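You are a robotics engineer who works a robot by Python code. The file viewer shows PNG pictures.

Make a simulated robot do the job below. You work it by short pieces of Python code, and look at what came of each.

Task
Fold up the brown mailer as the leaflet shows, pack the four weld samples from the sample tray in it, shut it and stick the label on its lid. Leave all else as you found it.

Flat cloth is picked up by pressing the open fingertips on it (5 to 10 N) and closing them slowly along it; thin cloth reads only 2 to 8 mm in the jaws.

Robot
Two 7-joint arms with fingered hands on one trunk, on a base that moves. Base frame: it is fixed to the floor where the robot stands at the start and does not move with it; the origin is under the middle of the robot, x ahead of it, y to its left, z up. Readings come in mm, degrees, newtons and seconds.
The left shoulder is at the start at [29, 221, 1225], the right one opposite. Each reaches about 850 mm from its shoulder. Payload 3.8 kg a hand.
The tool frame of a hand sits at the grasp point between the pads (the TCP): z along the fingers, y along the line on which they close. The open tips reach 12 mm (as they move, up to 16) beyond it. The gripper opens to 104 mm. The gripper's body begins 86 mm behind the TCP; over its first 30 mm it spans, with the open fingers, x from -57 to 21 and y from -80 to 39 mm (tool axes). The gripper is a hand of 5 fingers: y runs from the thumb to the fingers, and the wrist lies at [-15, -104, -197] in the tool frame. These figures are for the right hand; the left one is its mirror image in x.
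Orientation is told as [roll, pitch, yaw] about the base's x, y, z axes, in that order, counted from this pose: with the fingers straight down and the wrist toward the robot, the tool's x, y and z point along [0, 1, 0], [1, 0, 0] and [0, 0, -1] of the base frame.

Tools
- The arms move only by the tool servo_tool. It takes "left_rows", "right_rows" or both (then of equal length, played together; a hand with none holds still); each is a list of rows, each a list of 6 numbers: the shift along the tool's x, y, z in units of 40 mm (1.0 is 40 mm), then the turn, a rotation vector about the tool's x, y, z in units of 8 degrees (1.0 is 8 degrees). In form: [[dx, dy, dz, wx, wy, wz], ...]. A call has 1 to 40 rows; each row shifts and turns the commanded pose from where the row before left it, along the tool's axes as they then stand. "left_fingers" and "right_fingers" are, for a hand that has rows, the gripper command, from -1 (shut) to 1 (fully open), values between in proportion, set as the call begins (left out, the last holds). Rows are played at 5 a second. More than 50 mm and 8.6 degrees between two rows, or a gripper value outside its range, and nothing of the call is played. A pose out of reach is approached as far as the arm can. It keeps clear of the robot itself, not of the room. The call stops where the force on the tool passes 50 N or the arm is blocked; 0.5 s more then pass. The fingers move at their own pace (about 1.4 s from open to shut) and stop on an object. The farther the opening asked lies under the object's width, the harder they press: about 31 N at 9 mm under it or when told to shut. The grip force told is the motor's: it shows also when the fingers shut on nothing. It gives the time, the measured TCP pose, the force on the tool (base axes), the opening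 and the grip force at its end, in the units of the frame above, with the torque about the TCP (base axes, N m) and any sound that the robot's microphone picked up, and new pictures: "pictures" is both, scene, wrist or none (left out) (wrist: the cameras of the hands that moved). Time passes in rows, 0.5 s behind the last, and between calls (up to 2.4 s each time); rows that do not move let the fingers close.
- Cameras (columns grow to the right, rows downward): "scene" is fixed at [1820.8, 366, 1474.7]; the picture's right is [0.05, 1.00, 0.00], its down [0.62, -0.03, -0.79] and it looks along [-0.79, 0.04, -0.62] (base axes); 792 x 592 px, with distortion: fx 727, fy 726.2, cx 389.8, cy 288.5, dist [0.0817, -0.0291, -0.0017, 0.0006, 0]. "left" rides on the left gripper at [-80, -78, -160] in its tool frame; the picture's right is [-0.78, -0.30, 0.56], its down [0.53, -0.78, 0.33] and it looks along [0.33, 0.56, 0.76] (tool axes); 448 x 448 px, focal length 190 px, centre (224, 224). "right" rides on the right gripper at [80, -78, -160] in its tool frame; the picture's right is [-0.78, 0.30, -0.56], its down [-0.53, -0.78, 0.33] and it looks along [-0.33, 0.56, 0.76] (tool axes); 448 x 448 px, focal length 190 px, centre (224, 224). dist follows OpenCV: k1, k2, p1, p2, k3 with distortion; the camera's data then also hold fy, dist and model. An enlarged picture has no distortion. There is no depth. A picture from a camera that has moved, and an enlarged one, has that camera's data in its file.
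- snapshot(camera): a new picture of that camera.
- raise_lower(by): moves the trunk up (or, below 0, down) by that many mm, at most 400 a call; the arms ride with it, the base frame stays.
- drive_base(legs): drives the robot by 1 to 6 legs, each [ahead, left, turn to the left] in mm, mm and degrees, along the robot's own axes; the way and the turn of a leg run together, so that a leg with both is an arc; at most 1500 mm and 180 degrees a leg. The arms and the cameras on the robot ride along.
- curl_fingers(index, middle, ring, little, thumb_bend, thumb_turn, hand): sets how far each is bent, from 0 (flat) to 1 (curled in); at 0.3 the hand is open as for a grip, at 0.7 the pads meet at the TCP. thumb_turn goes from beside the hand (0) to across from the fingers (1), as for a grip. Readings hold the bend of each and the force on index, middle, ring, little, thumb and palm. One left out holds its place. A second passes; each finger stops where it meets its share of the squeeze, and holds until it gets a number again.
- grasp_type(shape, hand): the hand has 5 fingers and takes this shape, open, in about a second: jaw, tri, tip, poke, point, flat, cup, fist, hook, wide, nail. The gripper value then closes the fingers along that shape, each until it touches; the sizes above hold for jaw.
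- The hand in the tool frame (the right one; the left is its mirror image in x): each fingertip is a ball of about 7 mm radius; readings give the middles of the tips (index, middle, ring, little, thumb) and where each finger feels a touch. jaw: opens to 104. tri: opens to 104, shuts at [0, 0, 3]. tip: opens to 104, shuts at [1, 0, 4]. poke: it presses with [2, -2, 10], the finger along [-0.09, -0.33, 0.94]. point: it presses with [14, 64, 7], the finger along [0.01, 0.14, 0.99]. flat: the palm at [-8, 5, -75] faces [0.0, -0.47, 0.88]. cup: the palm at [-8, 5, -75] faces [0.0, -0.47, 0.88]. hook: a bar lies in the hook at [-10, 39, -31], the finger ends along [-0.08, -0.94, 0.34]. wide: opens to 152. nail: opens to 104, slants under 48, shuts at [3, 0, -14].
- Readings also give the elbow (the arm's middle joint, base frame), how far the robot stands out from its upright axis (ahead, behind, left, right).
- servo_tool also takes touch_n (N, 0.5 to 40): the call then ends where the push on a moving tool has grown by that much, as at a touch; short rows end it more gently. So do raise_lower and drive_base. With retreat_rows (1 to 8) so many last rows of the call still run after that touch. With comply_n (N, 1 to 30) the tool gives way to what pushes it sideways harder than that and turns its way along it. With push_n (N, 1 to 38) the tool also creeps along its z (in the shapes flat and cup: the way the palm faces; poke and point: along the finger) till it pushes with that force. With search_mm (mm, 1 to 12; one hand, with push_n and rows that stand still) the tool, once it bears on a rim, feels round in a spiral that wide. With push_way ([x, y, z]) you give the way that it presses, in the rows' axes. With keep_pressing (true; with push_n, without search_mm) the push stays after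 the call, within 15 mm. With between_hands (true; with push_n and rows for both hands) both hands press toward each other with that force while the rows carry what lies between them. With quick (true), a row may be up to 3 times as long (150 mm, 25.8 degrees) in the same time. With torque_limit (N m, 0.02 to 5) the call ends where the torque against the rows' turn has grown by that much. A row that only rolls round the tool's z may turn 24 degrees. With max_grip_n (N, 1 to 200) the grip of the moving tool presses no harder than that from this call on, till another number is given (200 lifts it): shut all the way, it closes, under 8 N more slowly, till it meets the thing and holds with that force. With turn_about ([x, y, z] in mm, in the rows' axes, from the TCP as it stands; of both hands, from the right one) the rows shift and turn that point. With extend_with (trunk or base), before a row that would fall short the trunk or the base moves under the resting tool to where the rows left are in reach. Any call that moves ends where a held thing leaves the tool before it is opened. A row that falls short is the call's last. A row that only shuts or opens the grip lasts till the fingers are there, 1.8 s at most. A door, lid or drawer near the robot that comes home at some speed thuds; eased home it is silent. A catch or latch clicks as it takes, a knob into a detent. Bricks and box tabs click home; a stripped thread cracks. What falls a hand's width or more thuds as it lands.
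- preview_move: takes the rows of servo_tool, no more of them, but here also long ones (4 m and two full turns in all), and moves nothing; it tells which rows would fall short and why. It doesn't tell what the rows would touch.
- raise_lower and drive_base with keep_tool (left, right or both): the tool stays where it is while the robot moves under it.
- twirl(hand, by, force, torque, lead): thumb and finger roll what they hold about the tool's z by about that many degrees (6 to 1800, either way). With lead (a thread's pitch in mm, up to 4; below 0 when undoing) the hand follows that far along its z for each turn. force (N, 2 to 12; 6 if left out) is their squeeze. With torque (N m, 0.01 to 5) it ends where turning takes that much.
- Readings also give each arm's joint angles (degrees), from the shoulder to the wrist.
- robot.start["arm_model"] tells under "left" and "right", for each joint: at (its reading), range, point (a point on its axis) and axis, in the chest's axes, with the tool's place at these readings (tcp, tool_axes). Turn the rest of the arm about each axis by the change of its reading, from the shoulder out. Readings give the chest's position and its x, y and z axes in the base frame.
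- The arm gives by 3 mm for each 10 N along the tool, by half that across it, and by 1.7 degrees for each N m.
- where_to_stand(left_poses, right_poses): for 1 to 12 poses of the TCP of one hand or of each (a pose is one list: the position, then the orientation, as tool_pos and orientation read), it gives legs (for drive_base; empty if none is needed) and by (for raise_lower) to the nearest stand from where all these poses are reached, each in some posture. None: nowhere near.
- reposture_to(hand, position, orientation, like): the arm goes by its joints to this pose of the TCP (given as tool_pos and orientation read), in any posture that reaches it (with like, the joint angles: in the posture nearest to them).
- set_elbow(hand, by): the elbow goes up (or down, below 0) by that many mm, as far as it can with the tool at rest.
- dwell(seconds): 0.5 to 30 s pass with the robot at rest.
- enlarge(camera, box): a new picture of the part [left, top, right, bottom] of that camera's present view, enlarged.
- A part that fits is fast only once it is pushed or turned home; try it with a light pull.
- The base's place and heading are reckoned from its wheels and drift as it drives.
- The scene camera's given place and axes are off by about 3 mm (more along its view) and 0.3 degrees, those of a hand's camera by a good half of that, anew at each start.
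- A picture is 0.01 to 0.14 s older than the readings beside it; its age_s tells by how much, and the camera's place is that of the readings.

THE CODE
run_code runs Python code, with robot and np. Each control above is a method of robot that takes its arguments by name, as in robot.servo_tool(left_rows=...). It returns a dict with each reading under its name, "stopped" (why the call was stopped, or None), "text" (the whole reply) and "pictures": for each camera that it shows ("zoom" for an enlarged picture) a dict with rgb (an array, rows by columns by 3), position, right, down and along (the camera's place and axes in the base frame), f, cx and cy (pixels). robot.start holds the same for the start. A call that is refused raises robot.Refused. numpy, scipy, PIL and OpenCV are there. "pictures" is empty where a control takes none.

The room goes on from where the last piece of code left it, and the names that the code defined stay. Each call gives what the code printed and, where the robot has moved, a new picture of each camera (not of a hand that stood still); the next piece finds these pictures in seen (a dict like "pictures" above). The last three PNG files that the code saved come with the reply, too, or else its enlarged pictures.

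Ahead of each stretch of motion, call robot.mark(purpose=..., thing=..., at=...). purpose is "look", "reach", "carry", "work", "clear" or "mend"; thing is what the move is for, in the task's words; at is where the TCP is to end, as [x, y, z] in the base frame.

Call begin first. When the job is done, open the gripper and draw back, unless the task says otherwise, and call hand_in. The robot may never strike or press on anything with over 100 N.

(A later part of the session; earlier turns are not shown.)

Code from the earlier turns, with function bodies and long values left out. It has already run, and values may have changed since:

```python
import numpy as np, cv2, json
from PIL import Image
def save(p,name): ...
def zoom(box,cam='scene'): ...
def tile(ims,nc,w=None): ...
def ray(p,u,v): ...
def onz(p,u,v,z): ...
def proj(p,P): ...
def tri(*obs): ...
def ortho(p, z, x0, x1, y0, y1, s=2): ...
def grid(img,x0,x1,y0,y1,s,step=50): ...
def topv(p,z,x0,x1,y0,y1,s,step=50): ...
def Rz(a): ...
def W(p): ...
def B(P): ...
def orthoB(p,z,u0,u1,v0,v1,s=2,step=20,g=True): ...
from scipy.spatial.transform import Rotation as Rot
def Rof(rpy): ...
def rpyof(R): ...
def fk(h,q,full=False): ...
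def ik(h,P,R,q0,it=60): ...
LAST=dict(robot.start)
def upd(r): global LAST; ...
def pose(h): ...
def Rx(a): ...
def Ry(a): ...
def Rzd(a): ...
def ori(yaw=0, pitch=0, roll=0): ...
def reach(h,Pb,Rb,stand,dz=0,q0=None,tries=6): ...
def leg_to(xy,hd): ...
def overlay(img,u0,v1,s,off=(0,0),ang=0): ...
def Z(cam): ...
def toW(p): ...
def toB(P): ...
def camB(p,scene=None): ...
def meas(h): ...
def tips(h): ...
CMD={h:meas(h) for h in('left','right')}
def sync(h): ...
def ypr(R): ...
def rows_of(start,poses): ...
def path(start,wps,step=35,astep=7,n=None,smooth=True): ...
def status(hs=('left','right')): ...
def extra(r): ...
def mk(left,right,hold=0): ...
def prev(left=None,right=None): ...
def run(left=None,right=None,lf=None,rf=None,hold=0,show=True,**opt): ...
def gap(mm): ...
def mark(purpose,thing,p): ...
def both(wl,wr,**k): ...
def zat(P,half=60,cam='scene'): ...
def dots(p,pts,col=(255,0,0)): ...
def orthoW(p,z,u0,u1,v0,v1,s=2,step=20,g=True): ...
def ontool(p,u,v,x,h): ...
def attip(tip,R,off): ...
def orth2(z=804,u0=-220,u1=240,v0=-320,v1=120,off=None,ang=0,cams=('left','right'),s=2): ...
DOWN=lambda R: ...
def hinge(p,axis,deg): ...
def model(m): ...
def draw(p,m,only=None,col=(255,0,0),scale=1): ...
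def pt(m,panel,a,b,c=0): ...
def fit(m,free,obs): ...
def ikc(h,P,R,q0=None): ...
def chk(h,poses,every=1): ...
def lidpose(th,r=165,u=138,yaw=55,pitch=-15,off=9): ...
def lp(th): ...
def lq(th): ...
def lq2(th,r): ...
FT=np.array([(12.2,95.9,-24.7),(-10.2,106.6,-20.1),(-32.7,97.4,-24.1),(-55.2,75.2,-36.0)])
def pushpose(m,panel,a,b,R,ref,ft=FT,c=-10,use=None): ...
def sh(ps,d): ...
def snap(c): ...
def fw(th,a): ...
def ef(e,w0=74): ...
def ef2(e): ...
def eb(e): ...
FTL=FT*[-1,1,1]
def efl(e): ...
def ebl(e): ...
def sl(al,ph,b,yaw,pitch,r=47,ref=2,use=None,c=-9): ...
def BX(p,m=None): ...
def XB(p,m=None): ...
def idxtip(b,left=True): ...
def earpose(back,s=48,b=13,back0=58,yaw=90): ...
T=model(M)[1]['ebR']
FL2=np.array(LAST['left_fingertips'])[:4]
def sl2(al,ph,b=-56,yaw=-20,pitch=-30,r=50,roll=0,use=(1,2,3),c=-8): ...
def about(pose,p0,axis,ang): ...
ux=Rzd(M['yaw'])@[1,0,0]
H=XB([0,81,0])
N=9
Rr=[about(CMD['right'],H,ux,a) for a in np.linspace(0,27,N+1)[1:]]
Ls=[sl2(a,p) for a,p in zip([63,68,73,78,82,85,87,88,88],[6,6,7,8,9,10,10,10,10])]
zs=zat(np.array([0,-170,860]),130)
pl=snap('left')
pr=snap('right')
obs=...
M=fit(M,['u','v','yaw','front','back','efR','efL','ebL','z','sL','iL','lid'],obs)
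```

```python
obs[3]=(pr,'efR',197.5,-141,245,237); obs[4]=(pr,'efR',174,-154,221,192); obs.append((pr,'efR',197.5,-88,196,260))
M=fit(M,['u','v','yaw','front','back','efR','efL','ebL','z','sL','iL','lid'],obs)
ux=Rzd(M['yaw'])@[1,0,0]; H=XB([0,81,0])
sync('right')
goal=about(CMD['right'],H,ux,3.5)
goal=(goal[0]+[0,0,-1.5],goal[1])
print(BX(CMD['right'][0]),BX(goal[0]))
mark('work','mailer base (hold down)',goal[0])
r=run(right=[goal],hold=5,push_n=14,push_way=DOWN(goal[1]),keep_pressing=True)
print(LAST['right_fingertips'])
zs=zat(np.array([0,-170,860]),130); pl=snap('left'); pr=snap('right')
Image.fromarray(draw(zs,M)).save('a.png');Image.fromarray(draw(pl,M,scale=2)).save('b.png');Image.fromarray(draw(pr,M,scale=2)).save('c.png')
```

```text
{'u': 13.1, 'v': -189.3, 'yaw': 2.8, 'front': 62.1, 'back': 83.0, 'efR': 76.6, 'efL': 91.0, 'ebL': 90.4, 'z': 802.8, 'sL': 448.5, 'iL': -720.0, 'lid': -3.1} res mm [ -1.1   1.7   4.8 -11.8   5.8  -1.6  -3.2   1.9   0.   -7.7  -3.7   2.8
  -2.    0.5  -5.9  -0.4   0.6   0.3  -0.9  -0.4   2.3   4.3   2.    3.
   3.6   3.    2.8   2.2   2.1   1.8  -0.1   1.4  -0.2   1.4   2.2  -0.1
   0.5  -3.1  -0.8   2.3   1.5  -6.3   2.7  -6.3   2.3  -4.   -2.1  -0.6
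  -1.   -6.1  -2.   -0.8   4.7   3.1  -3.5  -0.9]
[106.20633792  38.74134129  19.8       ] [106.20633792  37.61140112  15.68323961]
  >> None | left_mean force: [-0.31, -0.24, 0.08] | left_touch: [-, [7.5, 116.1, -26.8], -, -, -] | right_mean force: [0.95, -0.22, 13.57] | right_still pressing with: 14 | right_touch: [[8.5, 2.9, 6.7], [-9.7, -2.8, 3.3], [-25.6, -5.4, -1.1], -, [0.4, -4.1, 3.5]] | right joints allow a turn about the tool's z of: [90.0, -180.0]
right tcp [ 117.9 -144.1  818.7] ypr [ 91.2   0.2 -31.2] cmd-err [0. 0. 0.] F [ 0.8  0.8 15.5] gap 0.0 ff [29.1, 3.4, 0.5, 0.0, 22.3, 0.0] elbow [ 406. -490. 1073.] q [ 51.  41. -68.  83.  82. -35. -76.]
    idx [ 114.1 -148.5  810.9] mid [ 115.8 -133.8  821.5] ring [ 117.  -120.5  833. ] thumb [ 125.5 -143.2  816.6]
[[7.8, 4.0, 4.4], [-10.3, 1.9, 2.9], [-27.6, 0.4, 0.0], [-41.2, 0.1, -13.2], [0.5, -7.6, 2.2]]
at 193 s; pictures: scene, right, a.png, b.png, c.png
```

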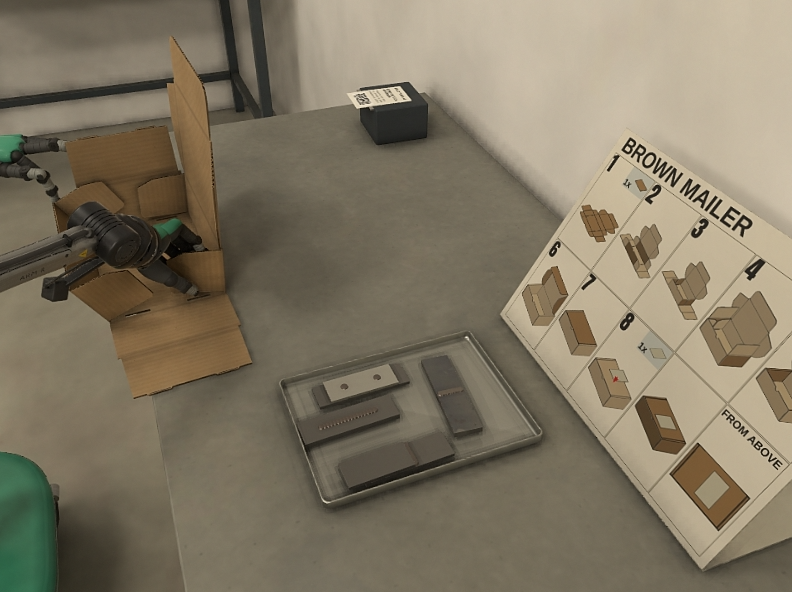

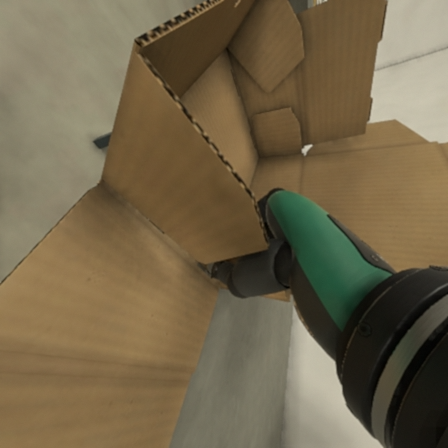

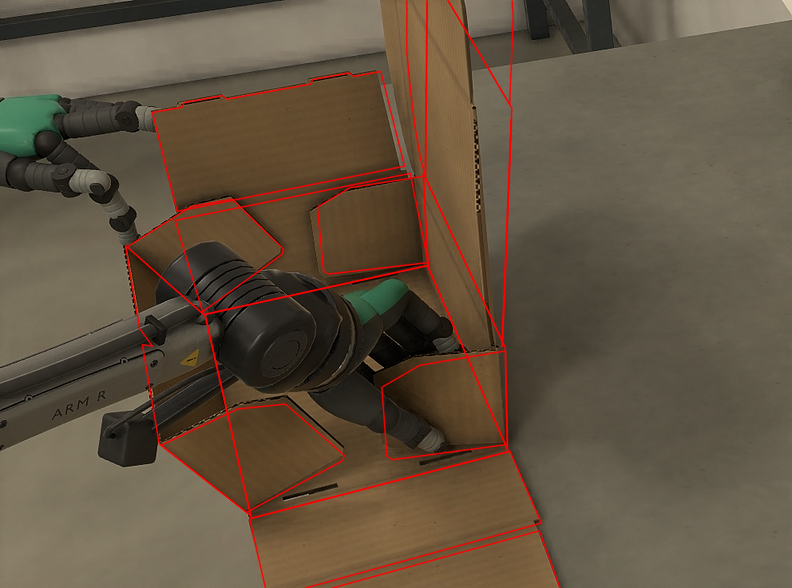

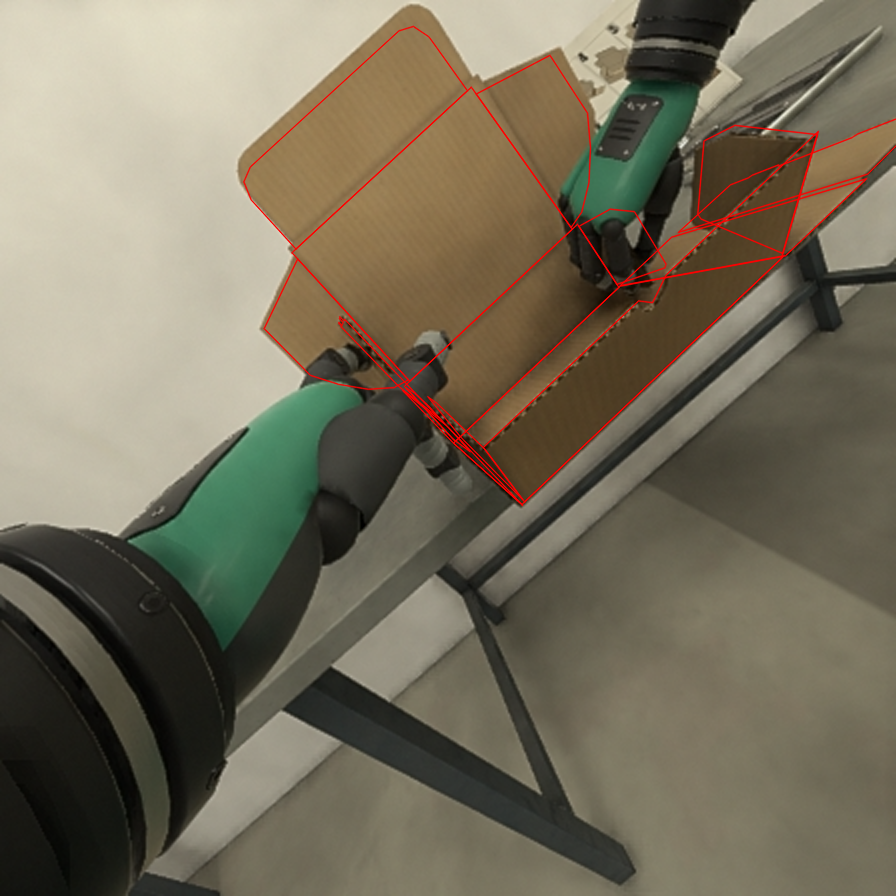

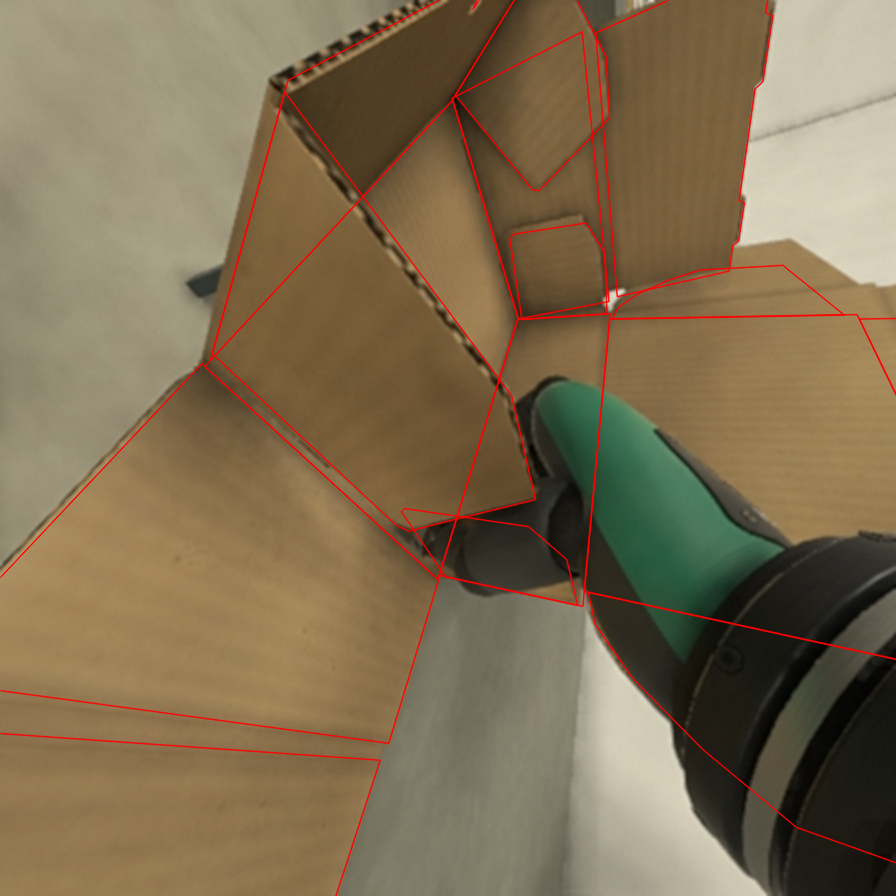

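```python
M.update(sL=88.5,iL=0,back=87,lid=-2,ebR=100,yaw=3.0)
seq=[(90,3,-62),(90.5,10,-63),(91,20,-63),(91,30,-62),(91,40,-59),(91,50,-56),(91,60,-53)]
Ls=[sl2(a,p,b=b,r=50) for a,p,b in seq]
for a,(P,R) in zip(seq,Ls): print(a,'mid',BX(P+R@FL2[1]).round(),'i.62',BX(P+R@idxtip(.62)).round(),'i.32',BX(P+R@idxtip(.32)).round(),'ring',BX(P+R@FL2[2]).round())
mark('work','mailer left inner wall',Ls[-1][0])
r=run(left=Ls)
M.update(sL=91,iL=60)
zs=zat(np.array([-30,-170,860]),110); pl=snap('left'); pr=snap('right')
Image.fromarray(draw(zs,M)).save('a.png');Image.fromarray(draw(pl,M,scale=2)).save('b.png');Image.fromarray(draw(pr,M,scale=2)).save('c.png')
print([BX(t).round().tolist() for t in tips('left')])
```

```text
(90, 3, -62) mid [-129.  -62.  135.] i.62 [-135. -127.   58.] i.32 [-124.  -97.   79.] ring [-153.  -64.  123.]
(90.5, 10, -63) mid [-121.  -63.  135.] i.62 [-127. -128.   58.] i.32 [-116.  -98.   79.] ring [-145.  -65.  123.]
(91, 20, -63) mid [-111.  -63.  134.] i.62 [-117. -128.   57.] i.32 [-106.  -98.   78.] ring [-135.  -65.  122.]
(91, 30, -62) mid [-102.  -62.  131.] i.62 [-108. -127.   54.] i.32 [-97. -97.  75.] ring [-126.  -64.  119.]
(91, 40, -59) mid [-94. -59. 127.] i.62 [ -99. -124.   50.] i.32 [-88. -94.  71.] ring [-117.  -61.  115.]
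(91, 50, -56) mid [-86. -56. 122.] i.62 [ -92. -121.   45.] i.32 [-81. -91.  65.] ring [-110.  -58.  110.]
(91, 60, -53) mid [-79. -53. 115.] i.62 [ -85. -118.   38.] i.32 [-74. -88.  59.] ring [-103.  -55.  103.]
  >> None | left_touch: [-, [9.8, 110.7, -26.5], -, -, -] | right_still pressing with: 14 | right_touch: [[8.7, 2.8, 6.8], [-10.2, -3.2, 3.4], [-25.2, -5.3, -2.2], -, [-0.4, -3.6, 3.1]] | left joints allow a turn about the tool's z of: [300.0, -10.0]
left tcp [ -76.1 -327.7  838.9] ypr [-16.7 -30.6  -0.4] cmd-err [ 0.6 -0.4  2.2] F [-2.1 -1.   0.8] gap 58.8 ff [0.1, 2.6, 0.0, 0.1, 0.1, 0.0] elbow [-228. -823.  968.] q [-30.   6. -14. 128.   4. -26.  -6.]
    idx [ -66.  -313.4  843.1] mid [ -66.7 -246.   922.9] ring [ -87.1 -250.6  908.4] thumb [ -30.6 -316.2  908.6]
[[-86.0, -120.0, 40.0], [-83.0, -52.0, 120.0], [-103.0, -56.0, 106.0], [-133.0, -71.0, 105.0], [-50.0, -124.0, 106.0]]
at 194 s; pictures: scene, left, a.png, b.png, c.png
```

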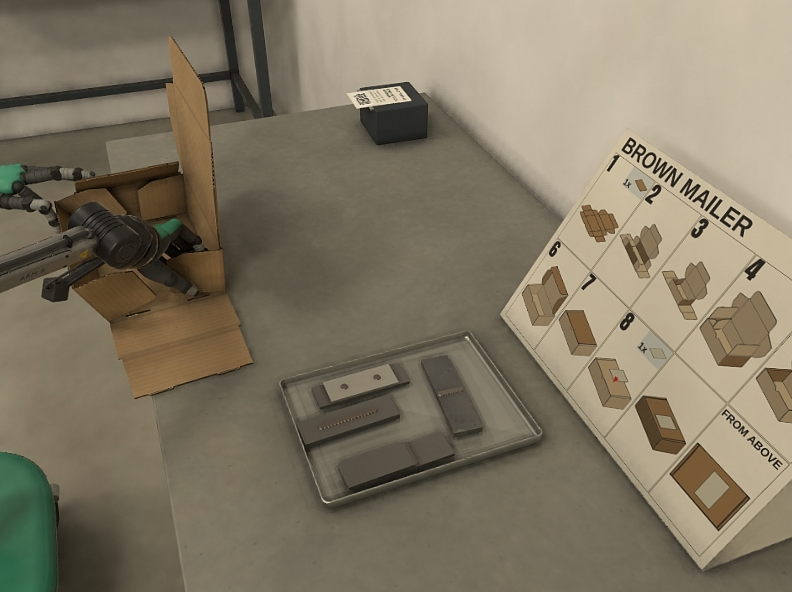

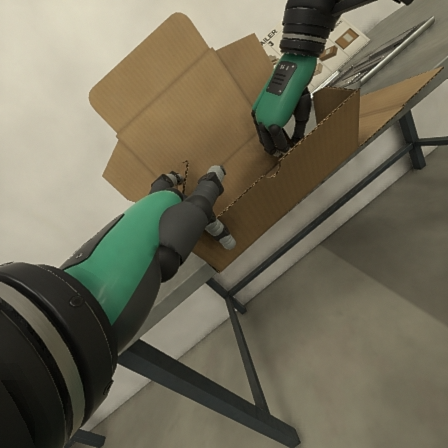

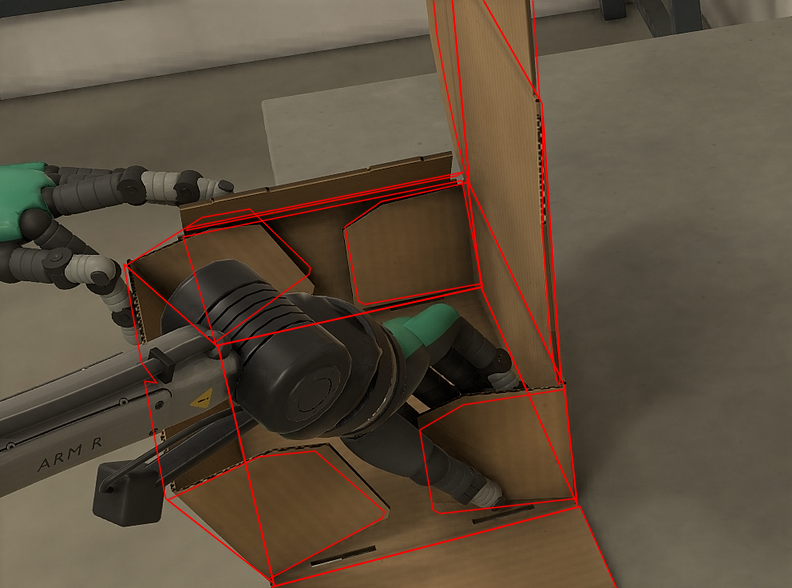

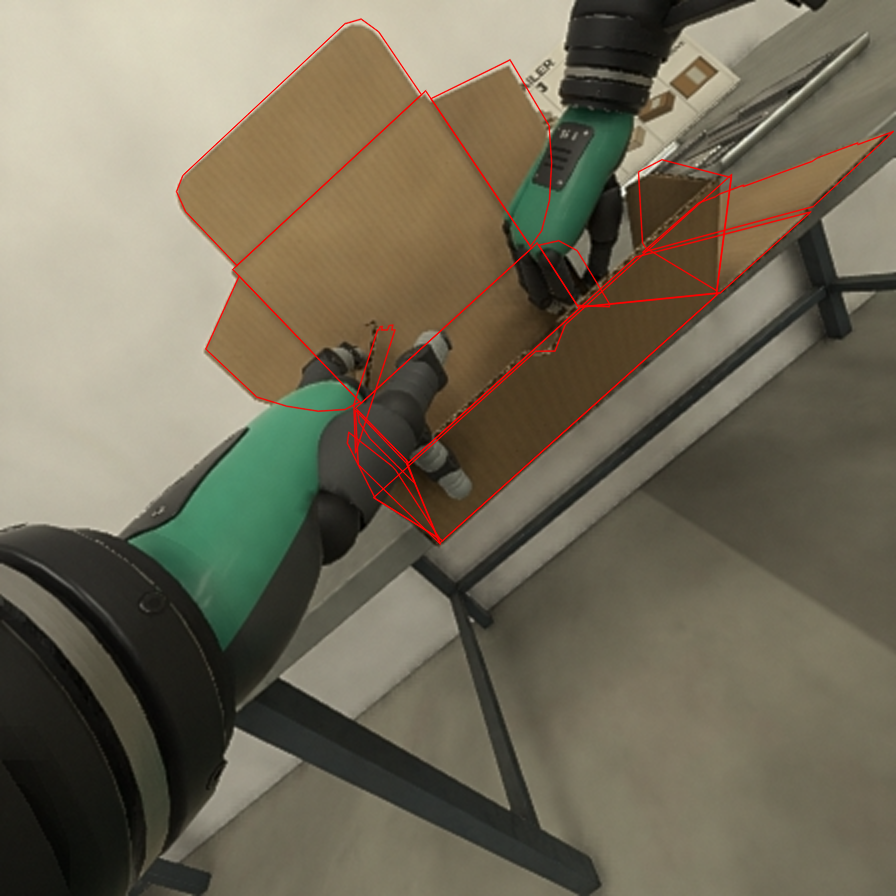

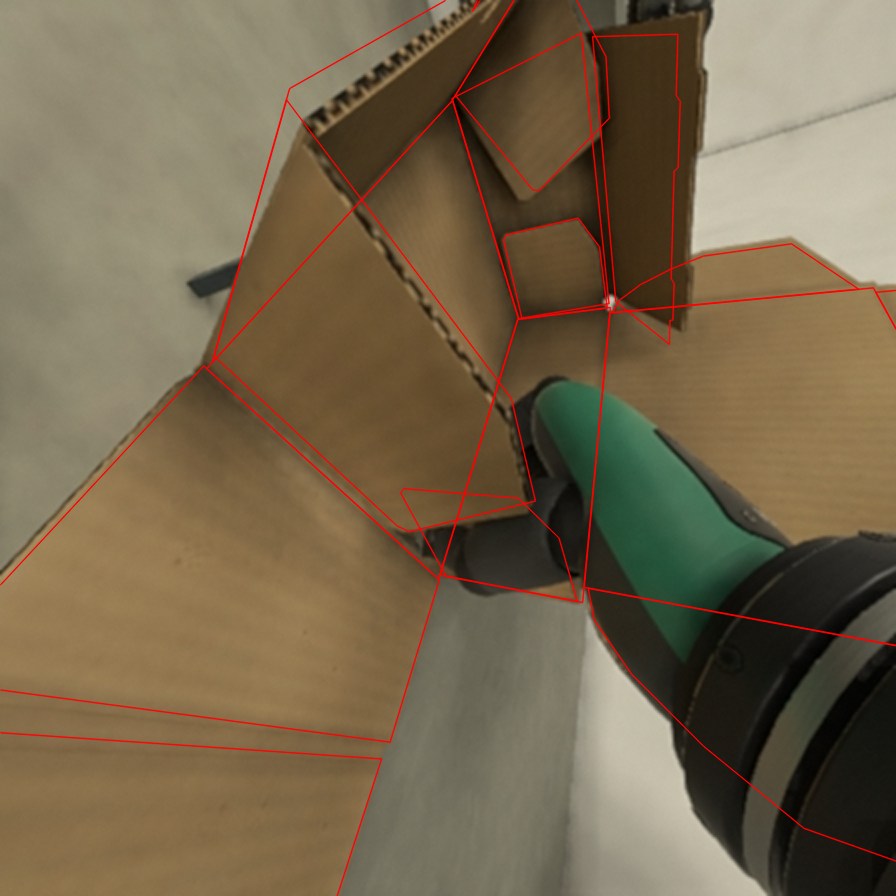

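```python
mark('work','mailer front wall',CMD['left'][0])
r=upd(robot.curl_fingers(hand='left',index=0.33,middle=0.07)); extra(r); status(['left'])
print(LAST['left_fingertips'],LAST['left_bend'])
M.update(front=88,iL=60)
zs=zat(np.array([-30,-170,860]),110); pl=snap('left'); pr=snap('right')
Image.fromarray(draw(zs,M)).save('a.png');Image.fromarray(draw(pl,M,scale=2)).save('b.png');Image.fromarray(draw(pr,M,scale=2)).save('c.png')
print([BX(t).round().tolist() for t in tips('left')])
```

```text
>> None | left_mean force: [-0.72, -1.76, 1.69] | left_touch: [-, [7.8, 107.9, -19.6], -, -, -] | right_mean force: [-0.34, 1.15, 13.18] | right_still pressing with: 14 | right_touch: [[9.0, 2.8, 7.2], [-10.9, -3.6, 3.3], [-26.3, -4.2, -1.9], -, [0.1, -4.1, 3.2]]
left tcp [ -76.  -327.8  838.9] ypr [-16.8 -30.3  -0.4] cmd-err [ 0.7 -0.5  2.2] F [-0.4 -0.9  2.1] gap 45.6 ff [0.1, 2.3, 0.1, 0.1, 0.0, 0.0] elbow [-230. -823.  969.] q [-30.   6. -14. 128.   4. -26.  -7.]
    idx [ -52.3 -286.6  860.7] mid [ -62.1 -246.3  916.1] ring [ -86.7 -250.2  908. ] thumb [ -30.4 -315.9  908.5]
[[-10.8, 51.0, 4.6], [10.0, 109.8, -25.3], [32.5, 96.3, -24.0], [55.4, 75.0, -35.6], [-40.6, 56.3, -47.4]] [0.35, 0.0, 0.0, 0.0, 0.73, 0.06]
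[[-70.0, -94.0, 58.0], [-78.0, -53.0, 113.0], [-103.0, -56.0, 105.0], [-133.0, -71.0, 104.0], [-50.0, -124.0, 106.0]]
at 196 s; pictures: scene, left, a.png, b.png, c.png
```

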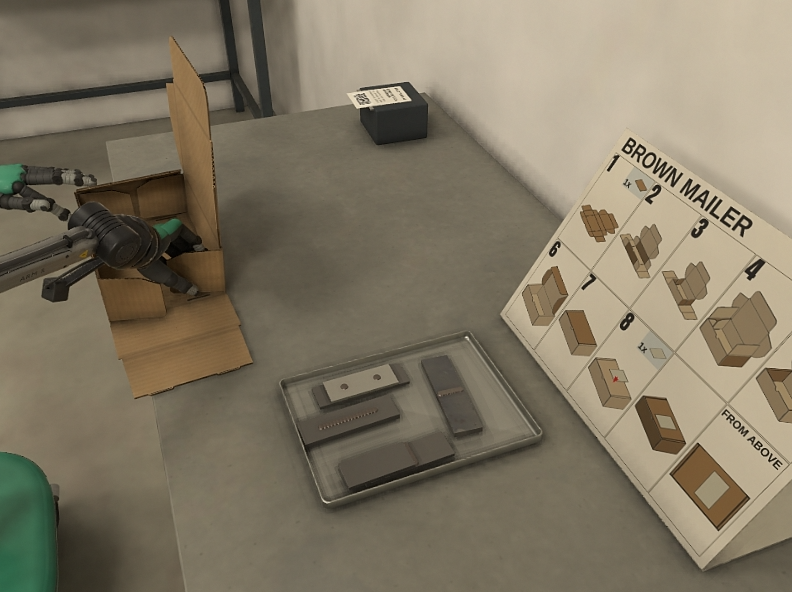

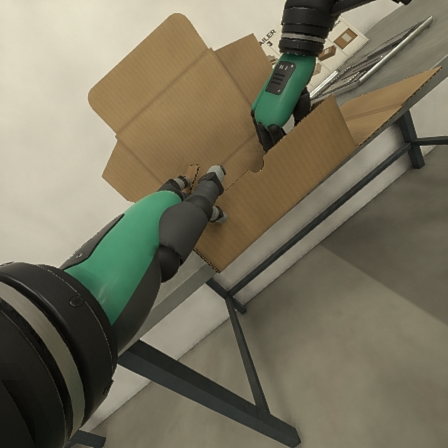

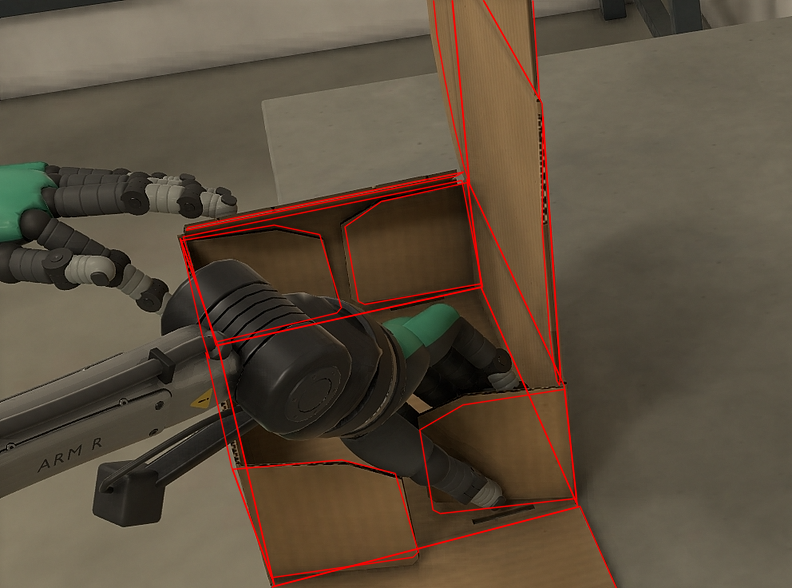

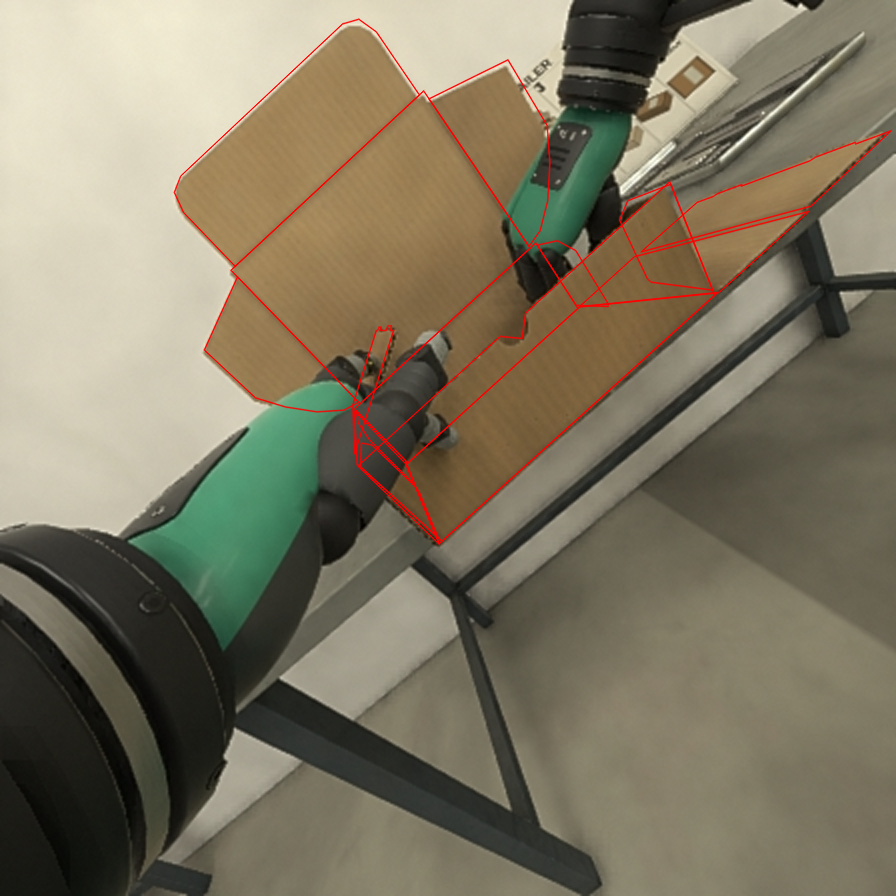

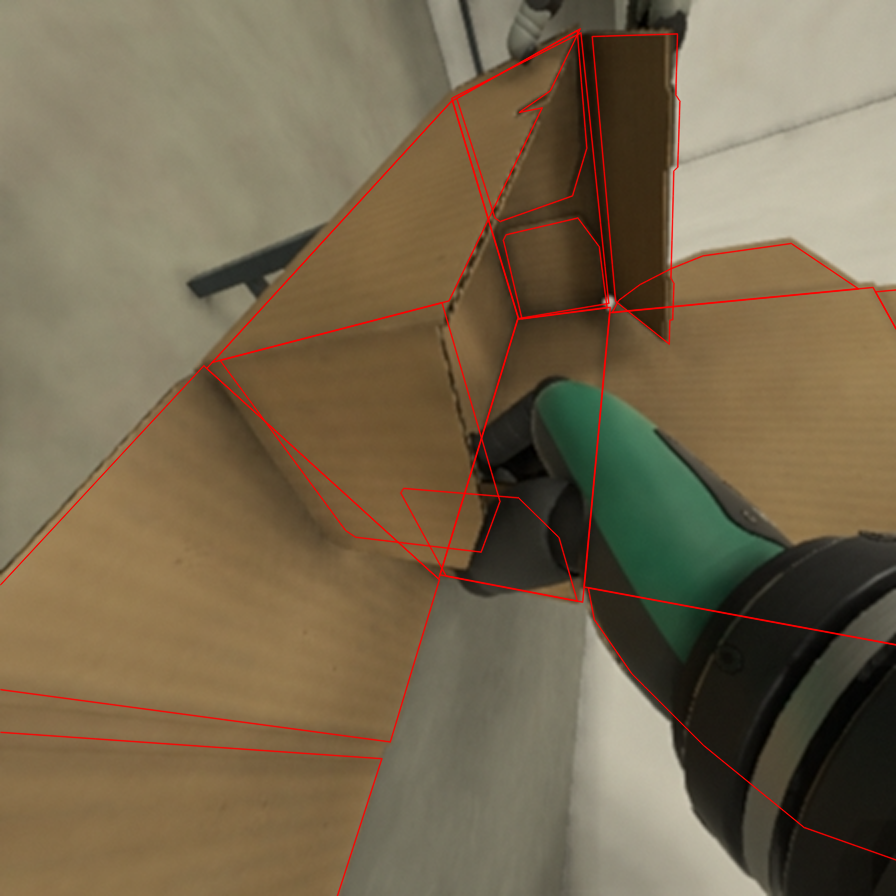

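```python
P,R=CMD['left']; Q=Rzd(M['yaw'])
Ls=[(P+Q@np.array(d,float),R) for d in [(7,0,-3),(13,0,-8),(18,0,-14),(21,-1,-21),(23,-2,-29)]]
mark('work','mailer left inner wall',Ls[-1][0])
r=run(left=Ls)
M.update(sL=90.5,iL=100)
zs=zat(np.array([-30,-170,860]),110); pl=snap('left'); pr=snap('right')
Image.fromarray(draw(zs,M)).save('a.png');Image.fromarray(draw(pl,M,scale=2)).save('b.png');Image.fromarray(draw(pr,M,scale=2)).save('c.png')
print([BX(t).round().tolist() for t in tips('left')])
```

```text
>> None | left_touch: [[-0.5, 66.5, 6.4], [9.1, 102.3, -13.0], [32.7, 94.7, -20.0], [56.2, 74.3, -35.4], -] | right_still pressing with: 14 | right_touch: [[5.4, 2.9, 7.4], [-11.0, -2.3, 2.9], [-25.9, -4.8, -1.7], -, [-1.7, -4.3, 3.0]] | left joints allow a turn about the tool's z of: [300.0, 0.0]
left tcp [ -53.7 -330.1  815.1] ypr [-17.2 -31.3   0.2] cmd-err [-0.  -2.   7.4] F [-0.6 -5.3  7.8] gap 45.8 ff [5.0, 2.5, 0.6, 2.6, 0.0, 0.0] elbow [-230. -817.  969.] q [-29.   7. -18. 122.  -7. -20.   2.]
    idx [ -34.7 -281.8  845.5] mid [ -38.1 -249.9  885.3] ring [ -64.1 -252.7  887.7] thumb [  -7.8 -319.7  884.7]
[[-53.0, -90.0, 43.0], [-54.0, -58.0, 82.0], [-80.0, -59.0, 85.0], [-111.0, -75.0, 85.0], [-28.0, -129.0, 82.0]]
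at 198 s; pictures: scene, left, a.png, b.png, c.png
```

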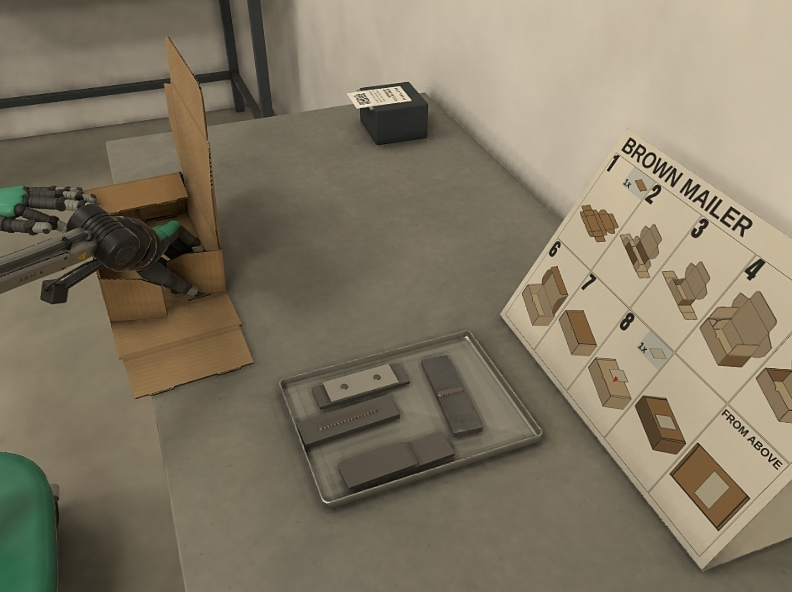

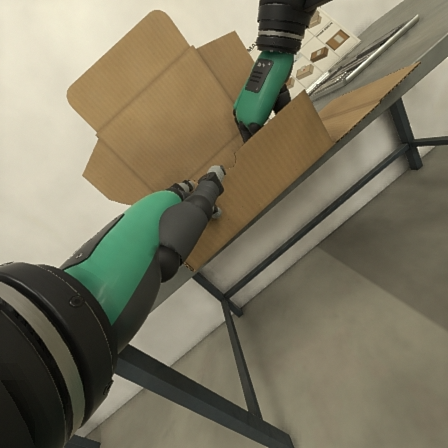

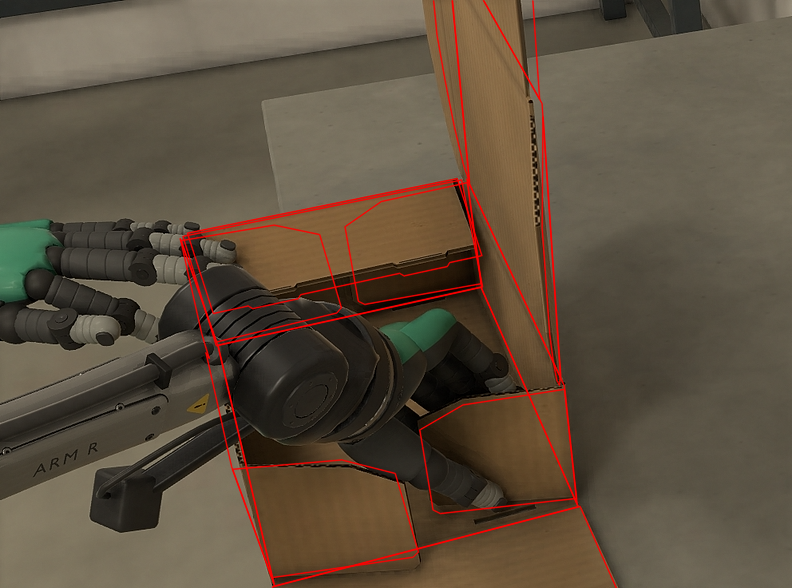

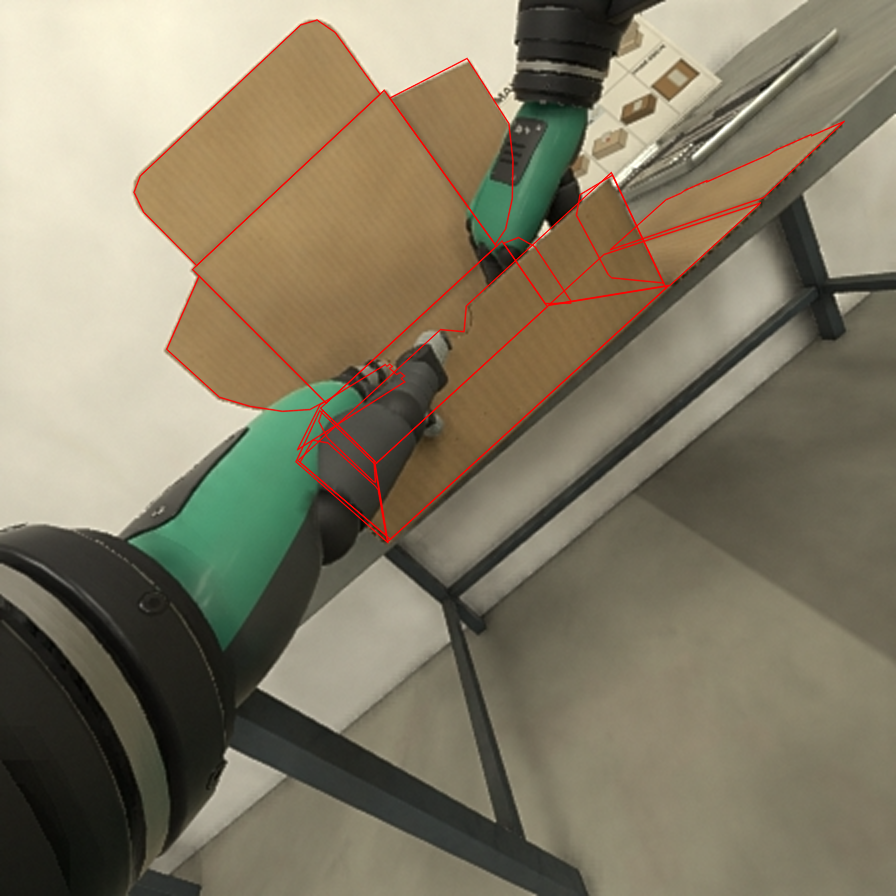

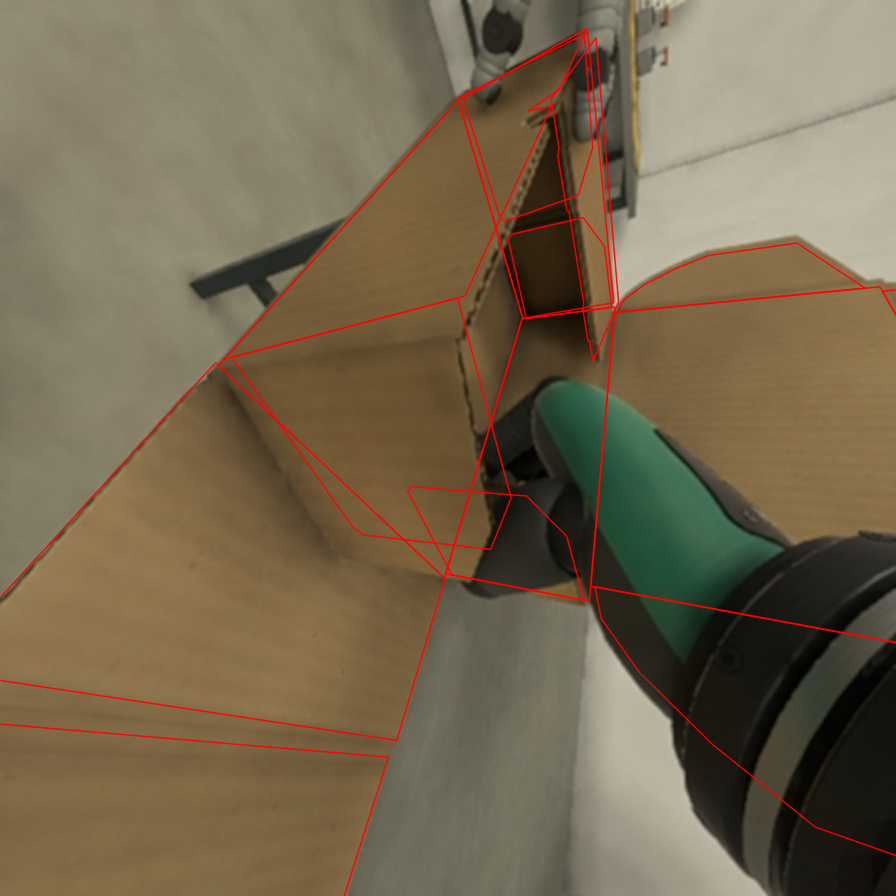

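```python
M.update(iL=97,front=90,back=88,sL=90)
def ir(ph,r=58,b=15,pitch=20,c=-8.5,yaw=90,al=90):
    return pushpose({**M,'sL':al,'iL':ph},'iL',-208.5-r,b,ori(M['yaw']+yaw,pitch),1,ft=FT,use=(0,1,2),c=c)
seq=[(80,20),(97,20),(106,20),(120,20),(135,18),(150,16),(165,14),(180,12)]
Rr=[ir(a,pitch=p) for a,p in seq]
for a,(P,R) in zip(seq,Rr): print(a,'tcp',BX(P).round(),'mid',BX(P+R@FT[1]).round(),'thumb',BX(P+R@[40,56,-47]).round(),'mcp',BX(P+R@[-10,33,-78]).round(),'wrist',BX(P+R@[-15,-104,-197]).round())
chk('right',Rr)
def sup(u=-134,v=22,z=60,yaw=-66,pitch=-10): return attip(XB([u,v,z]),ori(M['yaw']+yaw,pitch),FTL[1])
P,R=sup(); print([BX(P+R@f).round().tolist() for f in FTL]); chk('left',[sup()])
print(robot.start['arm_model']['right'])
```

```text
(80, 20) tcp [ 43.   5. 119.] mid [-64.  15. 101.] thumb [-26. -35. 144.] mcp [-15.  15. 181.] wrist [ 73.  20. 340.]
(97, 20) tcp [ 47.   5. 101.] mid [-61.  15.  84.] thumb [-22. -35. 126.] mcp [-11.  15. 163.] wrist [ 77.  20. 322.]
(106, 20) tcp [46.  5. 92.] mid [-61.  15.  74.] thumb [-22. -35. 117.] mcp [-11.  15. 154.] wrist [ 77.  20. 312.]
(120, 20) tcp [43.  5. 77.] mid [-64.  15.  60.] thumb [-26. -35. 102.] mcp [-15.  15. 139.] wrist [ 74.  20. 298.]
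(135, 18) tcp [37.  5. 59.] mid [-71.  15.  45.] thumb [-31. -35.  87.] mcp [-19.  15. 123.] wrist [ 75.  20. 279.]
(150, 16) tcp [27.  5. 44.] mid [-81.  15.  34.] thumb [-40. -35.  74.] mcp [-27.  15. 110.] wrist [ 72.  20. 262.]
(165, 14) tcp [14.  5. 31.] mid [-94.  15.  25.] thumb [-52. -35.  63.] mcp [-37.  15.  99.] wrist [ 67.  20. 248.]
(180, 12) tcp [-1.  5. 23.] mid [-109.   15.   20.] thumb [-65. -35.  57.] mcp [-49.  15.  92.] wrist [ 60.  20. 237.]
0 [  56. -182.  922.] [ 75.  21. -75.  70.  83. -80. -46.] 0.0 0.0 [ 309. -407. 1143.]
1 [  59. -182.  904.] [ 73.  21. -75.  69.  82. -78. -47.] 0.0 0.0 [ 310. -410. 1135.]
2 [  59. -182.  894.] [ 73.  20. -75.  69.  82. -78. -48.] 0.1 0.0 [ 308. -411. 1131.]
3 [  56. -182.  880.] [ 71.  19. -76.  67.  81. -76. -48.] 0.3 0.0 [ 304. -412. 1124.]
4 [  49. -183.  862.] [ 69.  19. -75.  65.  81. -74. -50.] 0.0 0.0 [ 300. -415. 1114.]
5 [  39. -183.  847.] [ 67.  17. -74.  63.  81. -72. -52.] 0.0 0.0 [ 293. -417. 1106.]
6 [  27. -184.  834.] [ 66.  16. -74.  61.  81. -69. -54.] 0.0 0.0 [ 285. -419. 1099.]
7 [  12. -185.  825.] [ 65.  14. -73.  59.  82. -68. -55.] 0.0 0.0 [ 276. -420. 1093.]
[[-135.0, -3.0, 63.0], [-134.0, 22.0, 60.0], [-152.0, 39.0, 62.0], [-183.0, 49.0, 70.0]]
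0 [-208. -230.  824.] [ 32.  55. -44.  89.  99. -48. -59.] 0.0 0.0 [-435. -584. 1074.]
{'at': [71.76, 30.05, -62.65, 92.45, 41.19, -83.52, 52.62], 'range': [[-66.0, 170.0], [-23.0, 147.0], [-147.0, 147.0], [2.0, 144.0], [-164.0, 164.0], [-115.0, 115.0], [-172.0, 172.0]], 'point': [[39.7, -152.2, 0.2], [39.7, -221.2, 0.2], [111.7, -265.0, -23.5], [296.6, -344.6, -70.0], [377.2, -275.6, -45.3], [495.5, -99.5, 23.6], [531.5, -99.5, -18.1]], 'axis': [[0.0, -1.0, -0.0001], [-0.3128, 0.0001, -0.9498], [0.8222, -0.5007, -0.2708], [0.0593, -0.3977, 0.9156], [0.5304, 0.7895, 0.3086], [0.6015, -0.6071, 0.5193], [0.6534, -0.0002, -0.757]], 'slides': [False, False, False, False, False, False, False], 'tcp': [612.8, -84.6, -166.3], 'tool_axes': [[0.0, 1.0, -0.0002], [0.9978, 0.0, 0.0662], [0.0662, -0.0002, -0.9978]]}
at 198 s; pictures: none, as the robot has not moved
```

```python
def rolled(a,yaw=90,pitch=0): return Rot.from_rotvec(np.radians(a)*(Rzd(M['yaw'])@[1,0,0])).as_matrix()@ori(M['yaw']+yaw,pitch)
pre=ir(97); pre=(pre[0]+[0,0,18],pre[1])
c0=CMD['right']
ps=[c0,c0,c0]+path(c0,[(XB([108,32,62]),rolled(25,89)),(XB([103,16,106]),rolled(13,90,8)),pre],step=30)
prev(right=ps)
mark('reach','mailer left inner wall',pre[0])
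r=run(right=ps,rf=gap(30))
r=upd(robot.grasp_type(shape='flat',hand='right')); extra(r); status(); sync('right')
zs=zat(np.array([-30,-170,860]),110); pl=snap('left'); pr=snap('right')
Image.fromarray(draw(zs,M)).save('a.png');Image.fromarray(draw(pl,M,scale=2)).save('b.png');Image.fromarray(draw(pr,M,scale=2)).save('c.png')
```

```text
every row is in reach
right fingertips at the last pose, as now bent (base frame): [[929.0, 40.0, 906.0], [926.0, 55.0, 906.0], [920.0, 68.0, 910.0], [910.0, 81.0, 921.0], [939.0, 49.0, 911.0]]
  >> None | left_touch: [[7.8, 62.5, 1.5], [13.3, 100.5, -11.6], -, [55.7, 75.4, -32.8], -] | right joints allow a turn about the tool's z of: [180.0, -40.0]
right tcp [  58.1 -182.9  909.4] ypr [93.4 20.2  0.4] cmd-err [ -1.2  -0.8 -12.6] F [ 0.4  0.8 -0.9] gap 27.3 ff [0.0, 0.0, 0.0, 0.0, 0.0, 0.1] elbow [ 310. -407. 1140.] q [ 74.  21. -76.  70.  83. -79. -47.]
    idx [  39.1 -189.9  898.4] mid [  39.1 -172.4  897.9] ring [  35.3 -156.1  901.5] thumb [  80.7 -181.9  914.6]
  >> None | left_touch: [[7.9, 62.5, 1.8], [13.3, 101.5, -11.4], -, [54.6, 74.9, -33.8], -]
left tcp [ -53.4 -326.7  811.6] ypr [-17.5 -30.6   0.5] cmd-err [0.3 1.4 3.9] F [-0.4 -1.6  4.3] gap 45.8 ff [1.4, 1.1, 0.3, 3.0, 0.0, 0.0] elbow [-229. -814.  968.] q [-29.   6. -18. 121.  -7. -21.   2.]
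    idx [ -41.  -279.8  846. ] mid [ -40.4 -245.   878.3] ring [ -63.3 -247.7  882.2] thumb [  -6.9 -315.6  880.8]
right tcp [  58.1 -182.9  909.6] ypr [93.4 20.2  0.4] cmd-err [ -1.2  -0.8 -12.4] F [ 0.5 -0.4 -0.6] gap 96.1 ff [0.1, 0.1, 0.0, 0.1, 0.1, 0.0] elbow [ 310. -407. 1140.] q [ 74.  21. -76.  70.  83. -79. -47.]
    idx [ -38.6 -200.1  898.1] mid [ -41.9 -178.1  888. ] ring [ -40.  -155.1  895.2] thumb [  -5.2 -231.7  934.4]
at 203 s; pictures: scene, right, a.png, b.png, c.png
```

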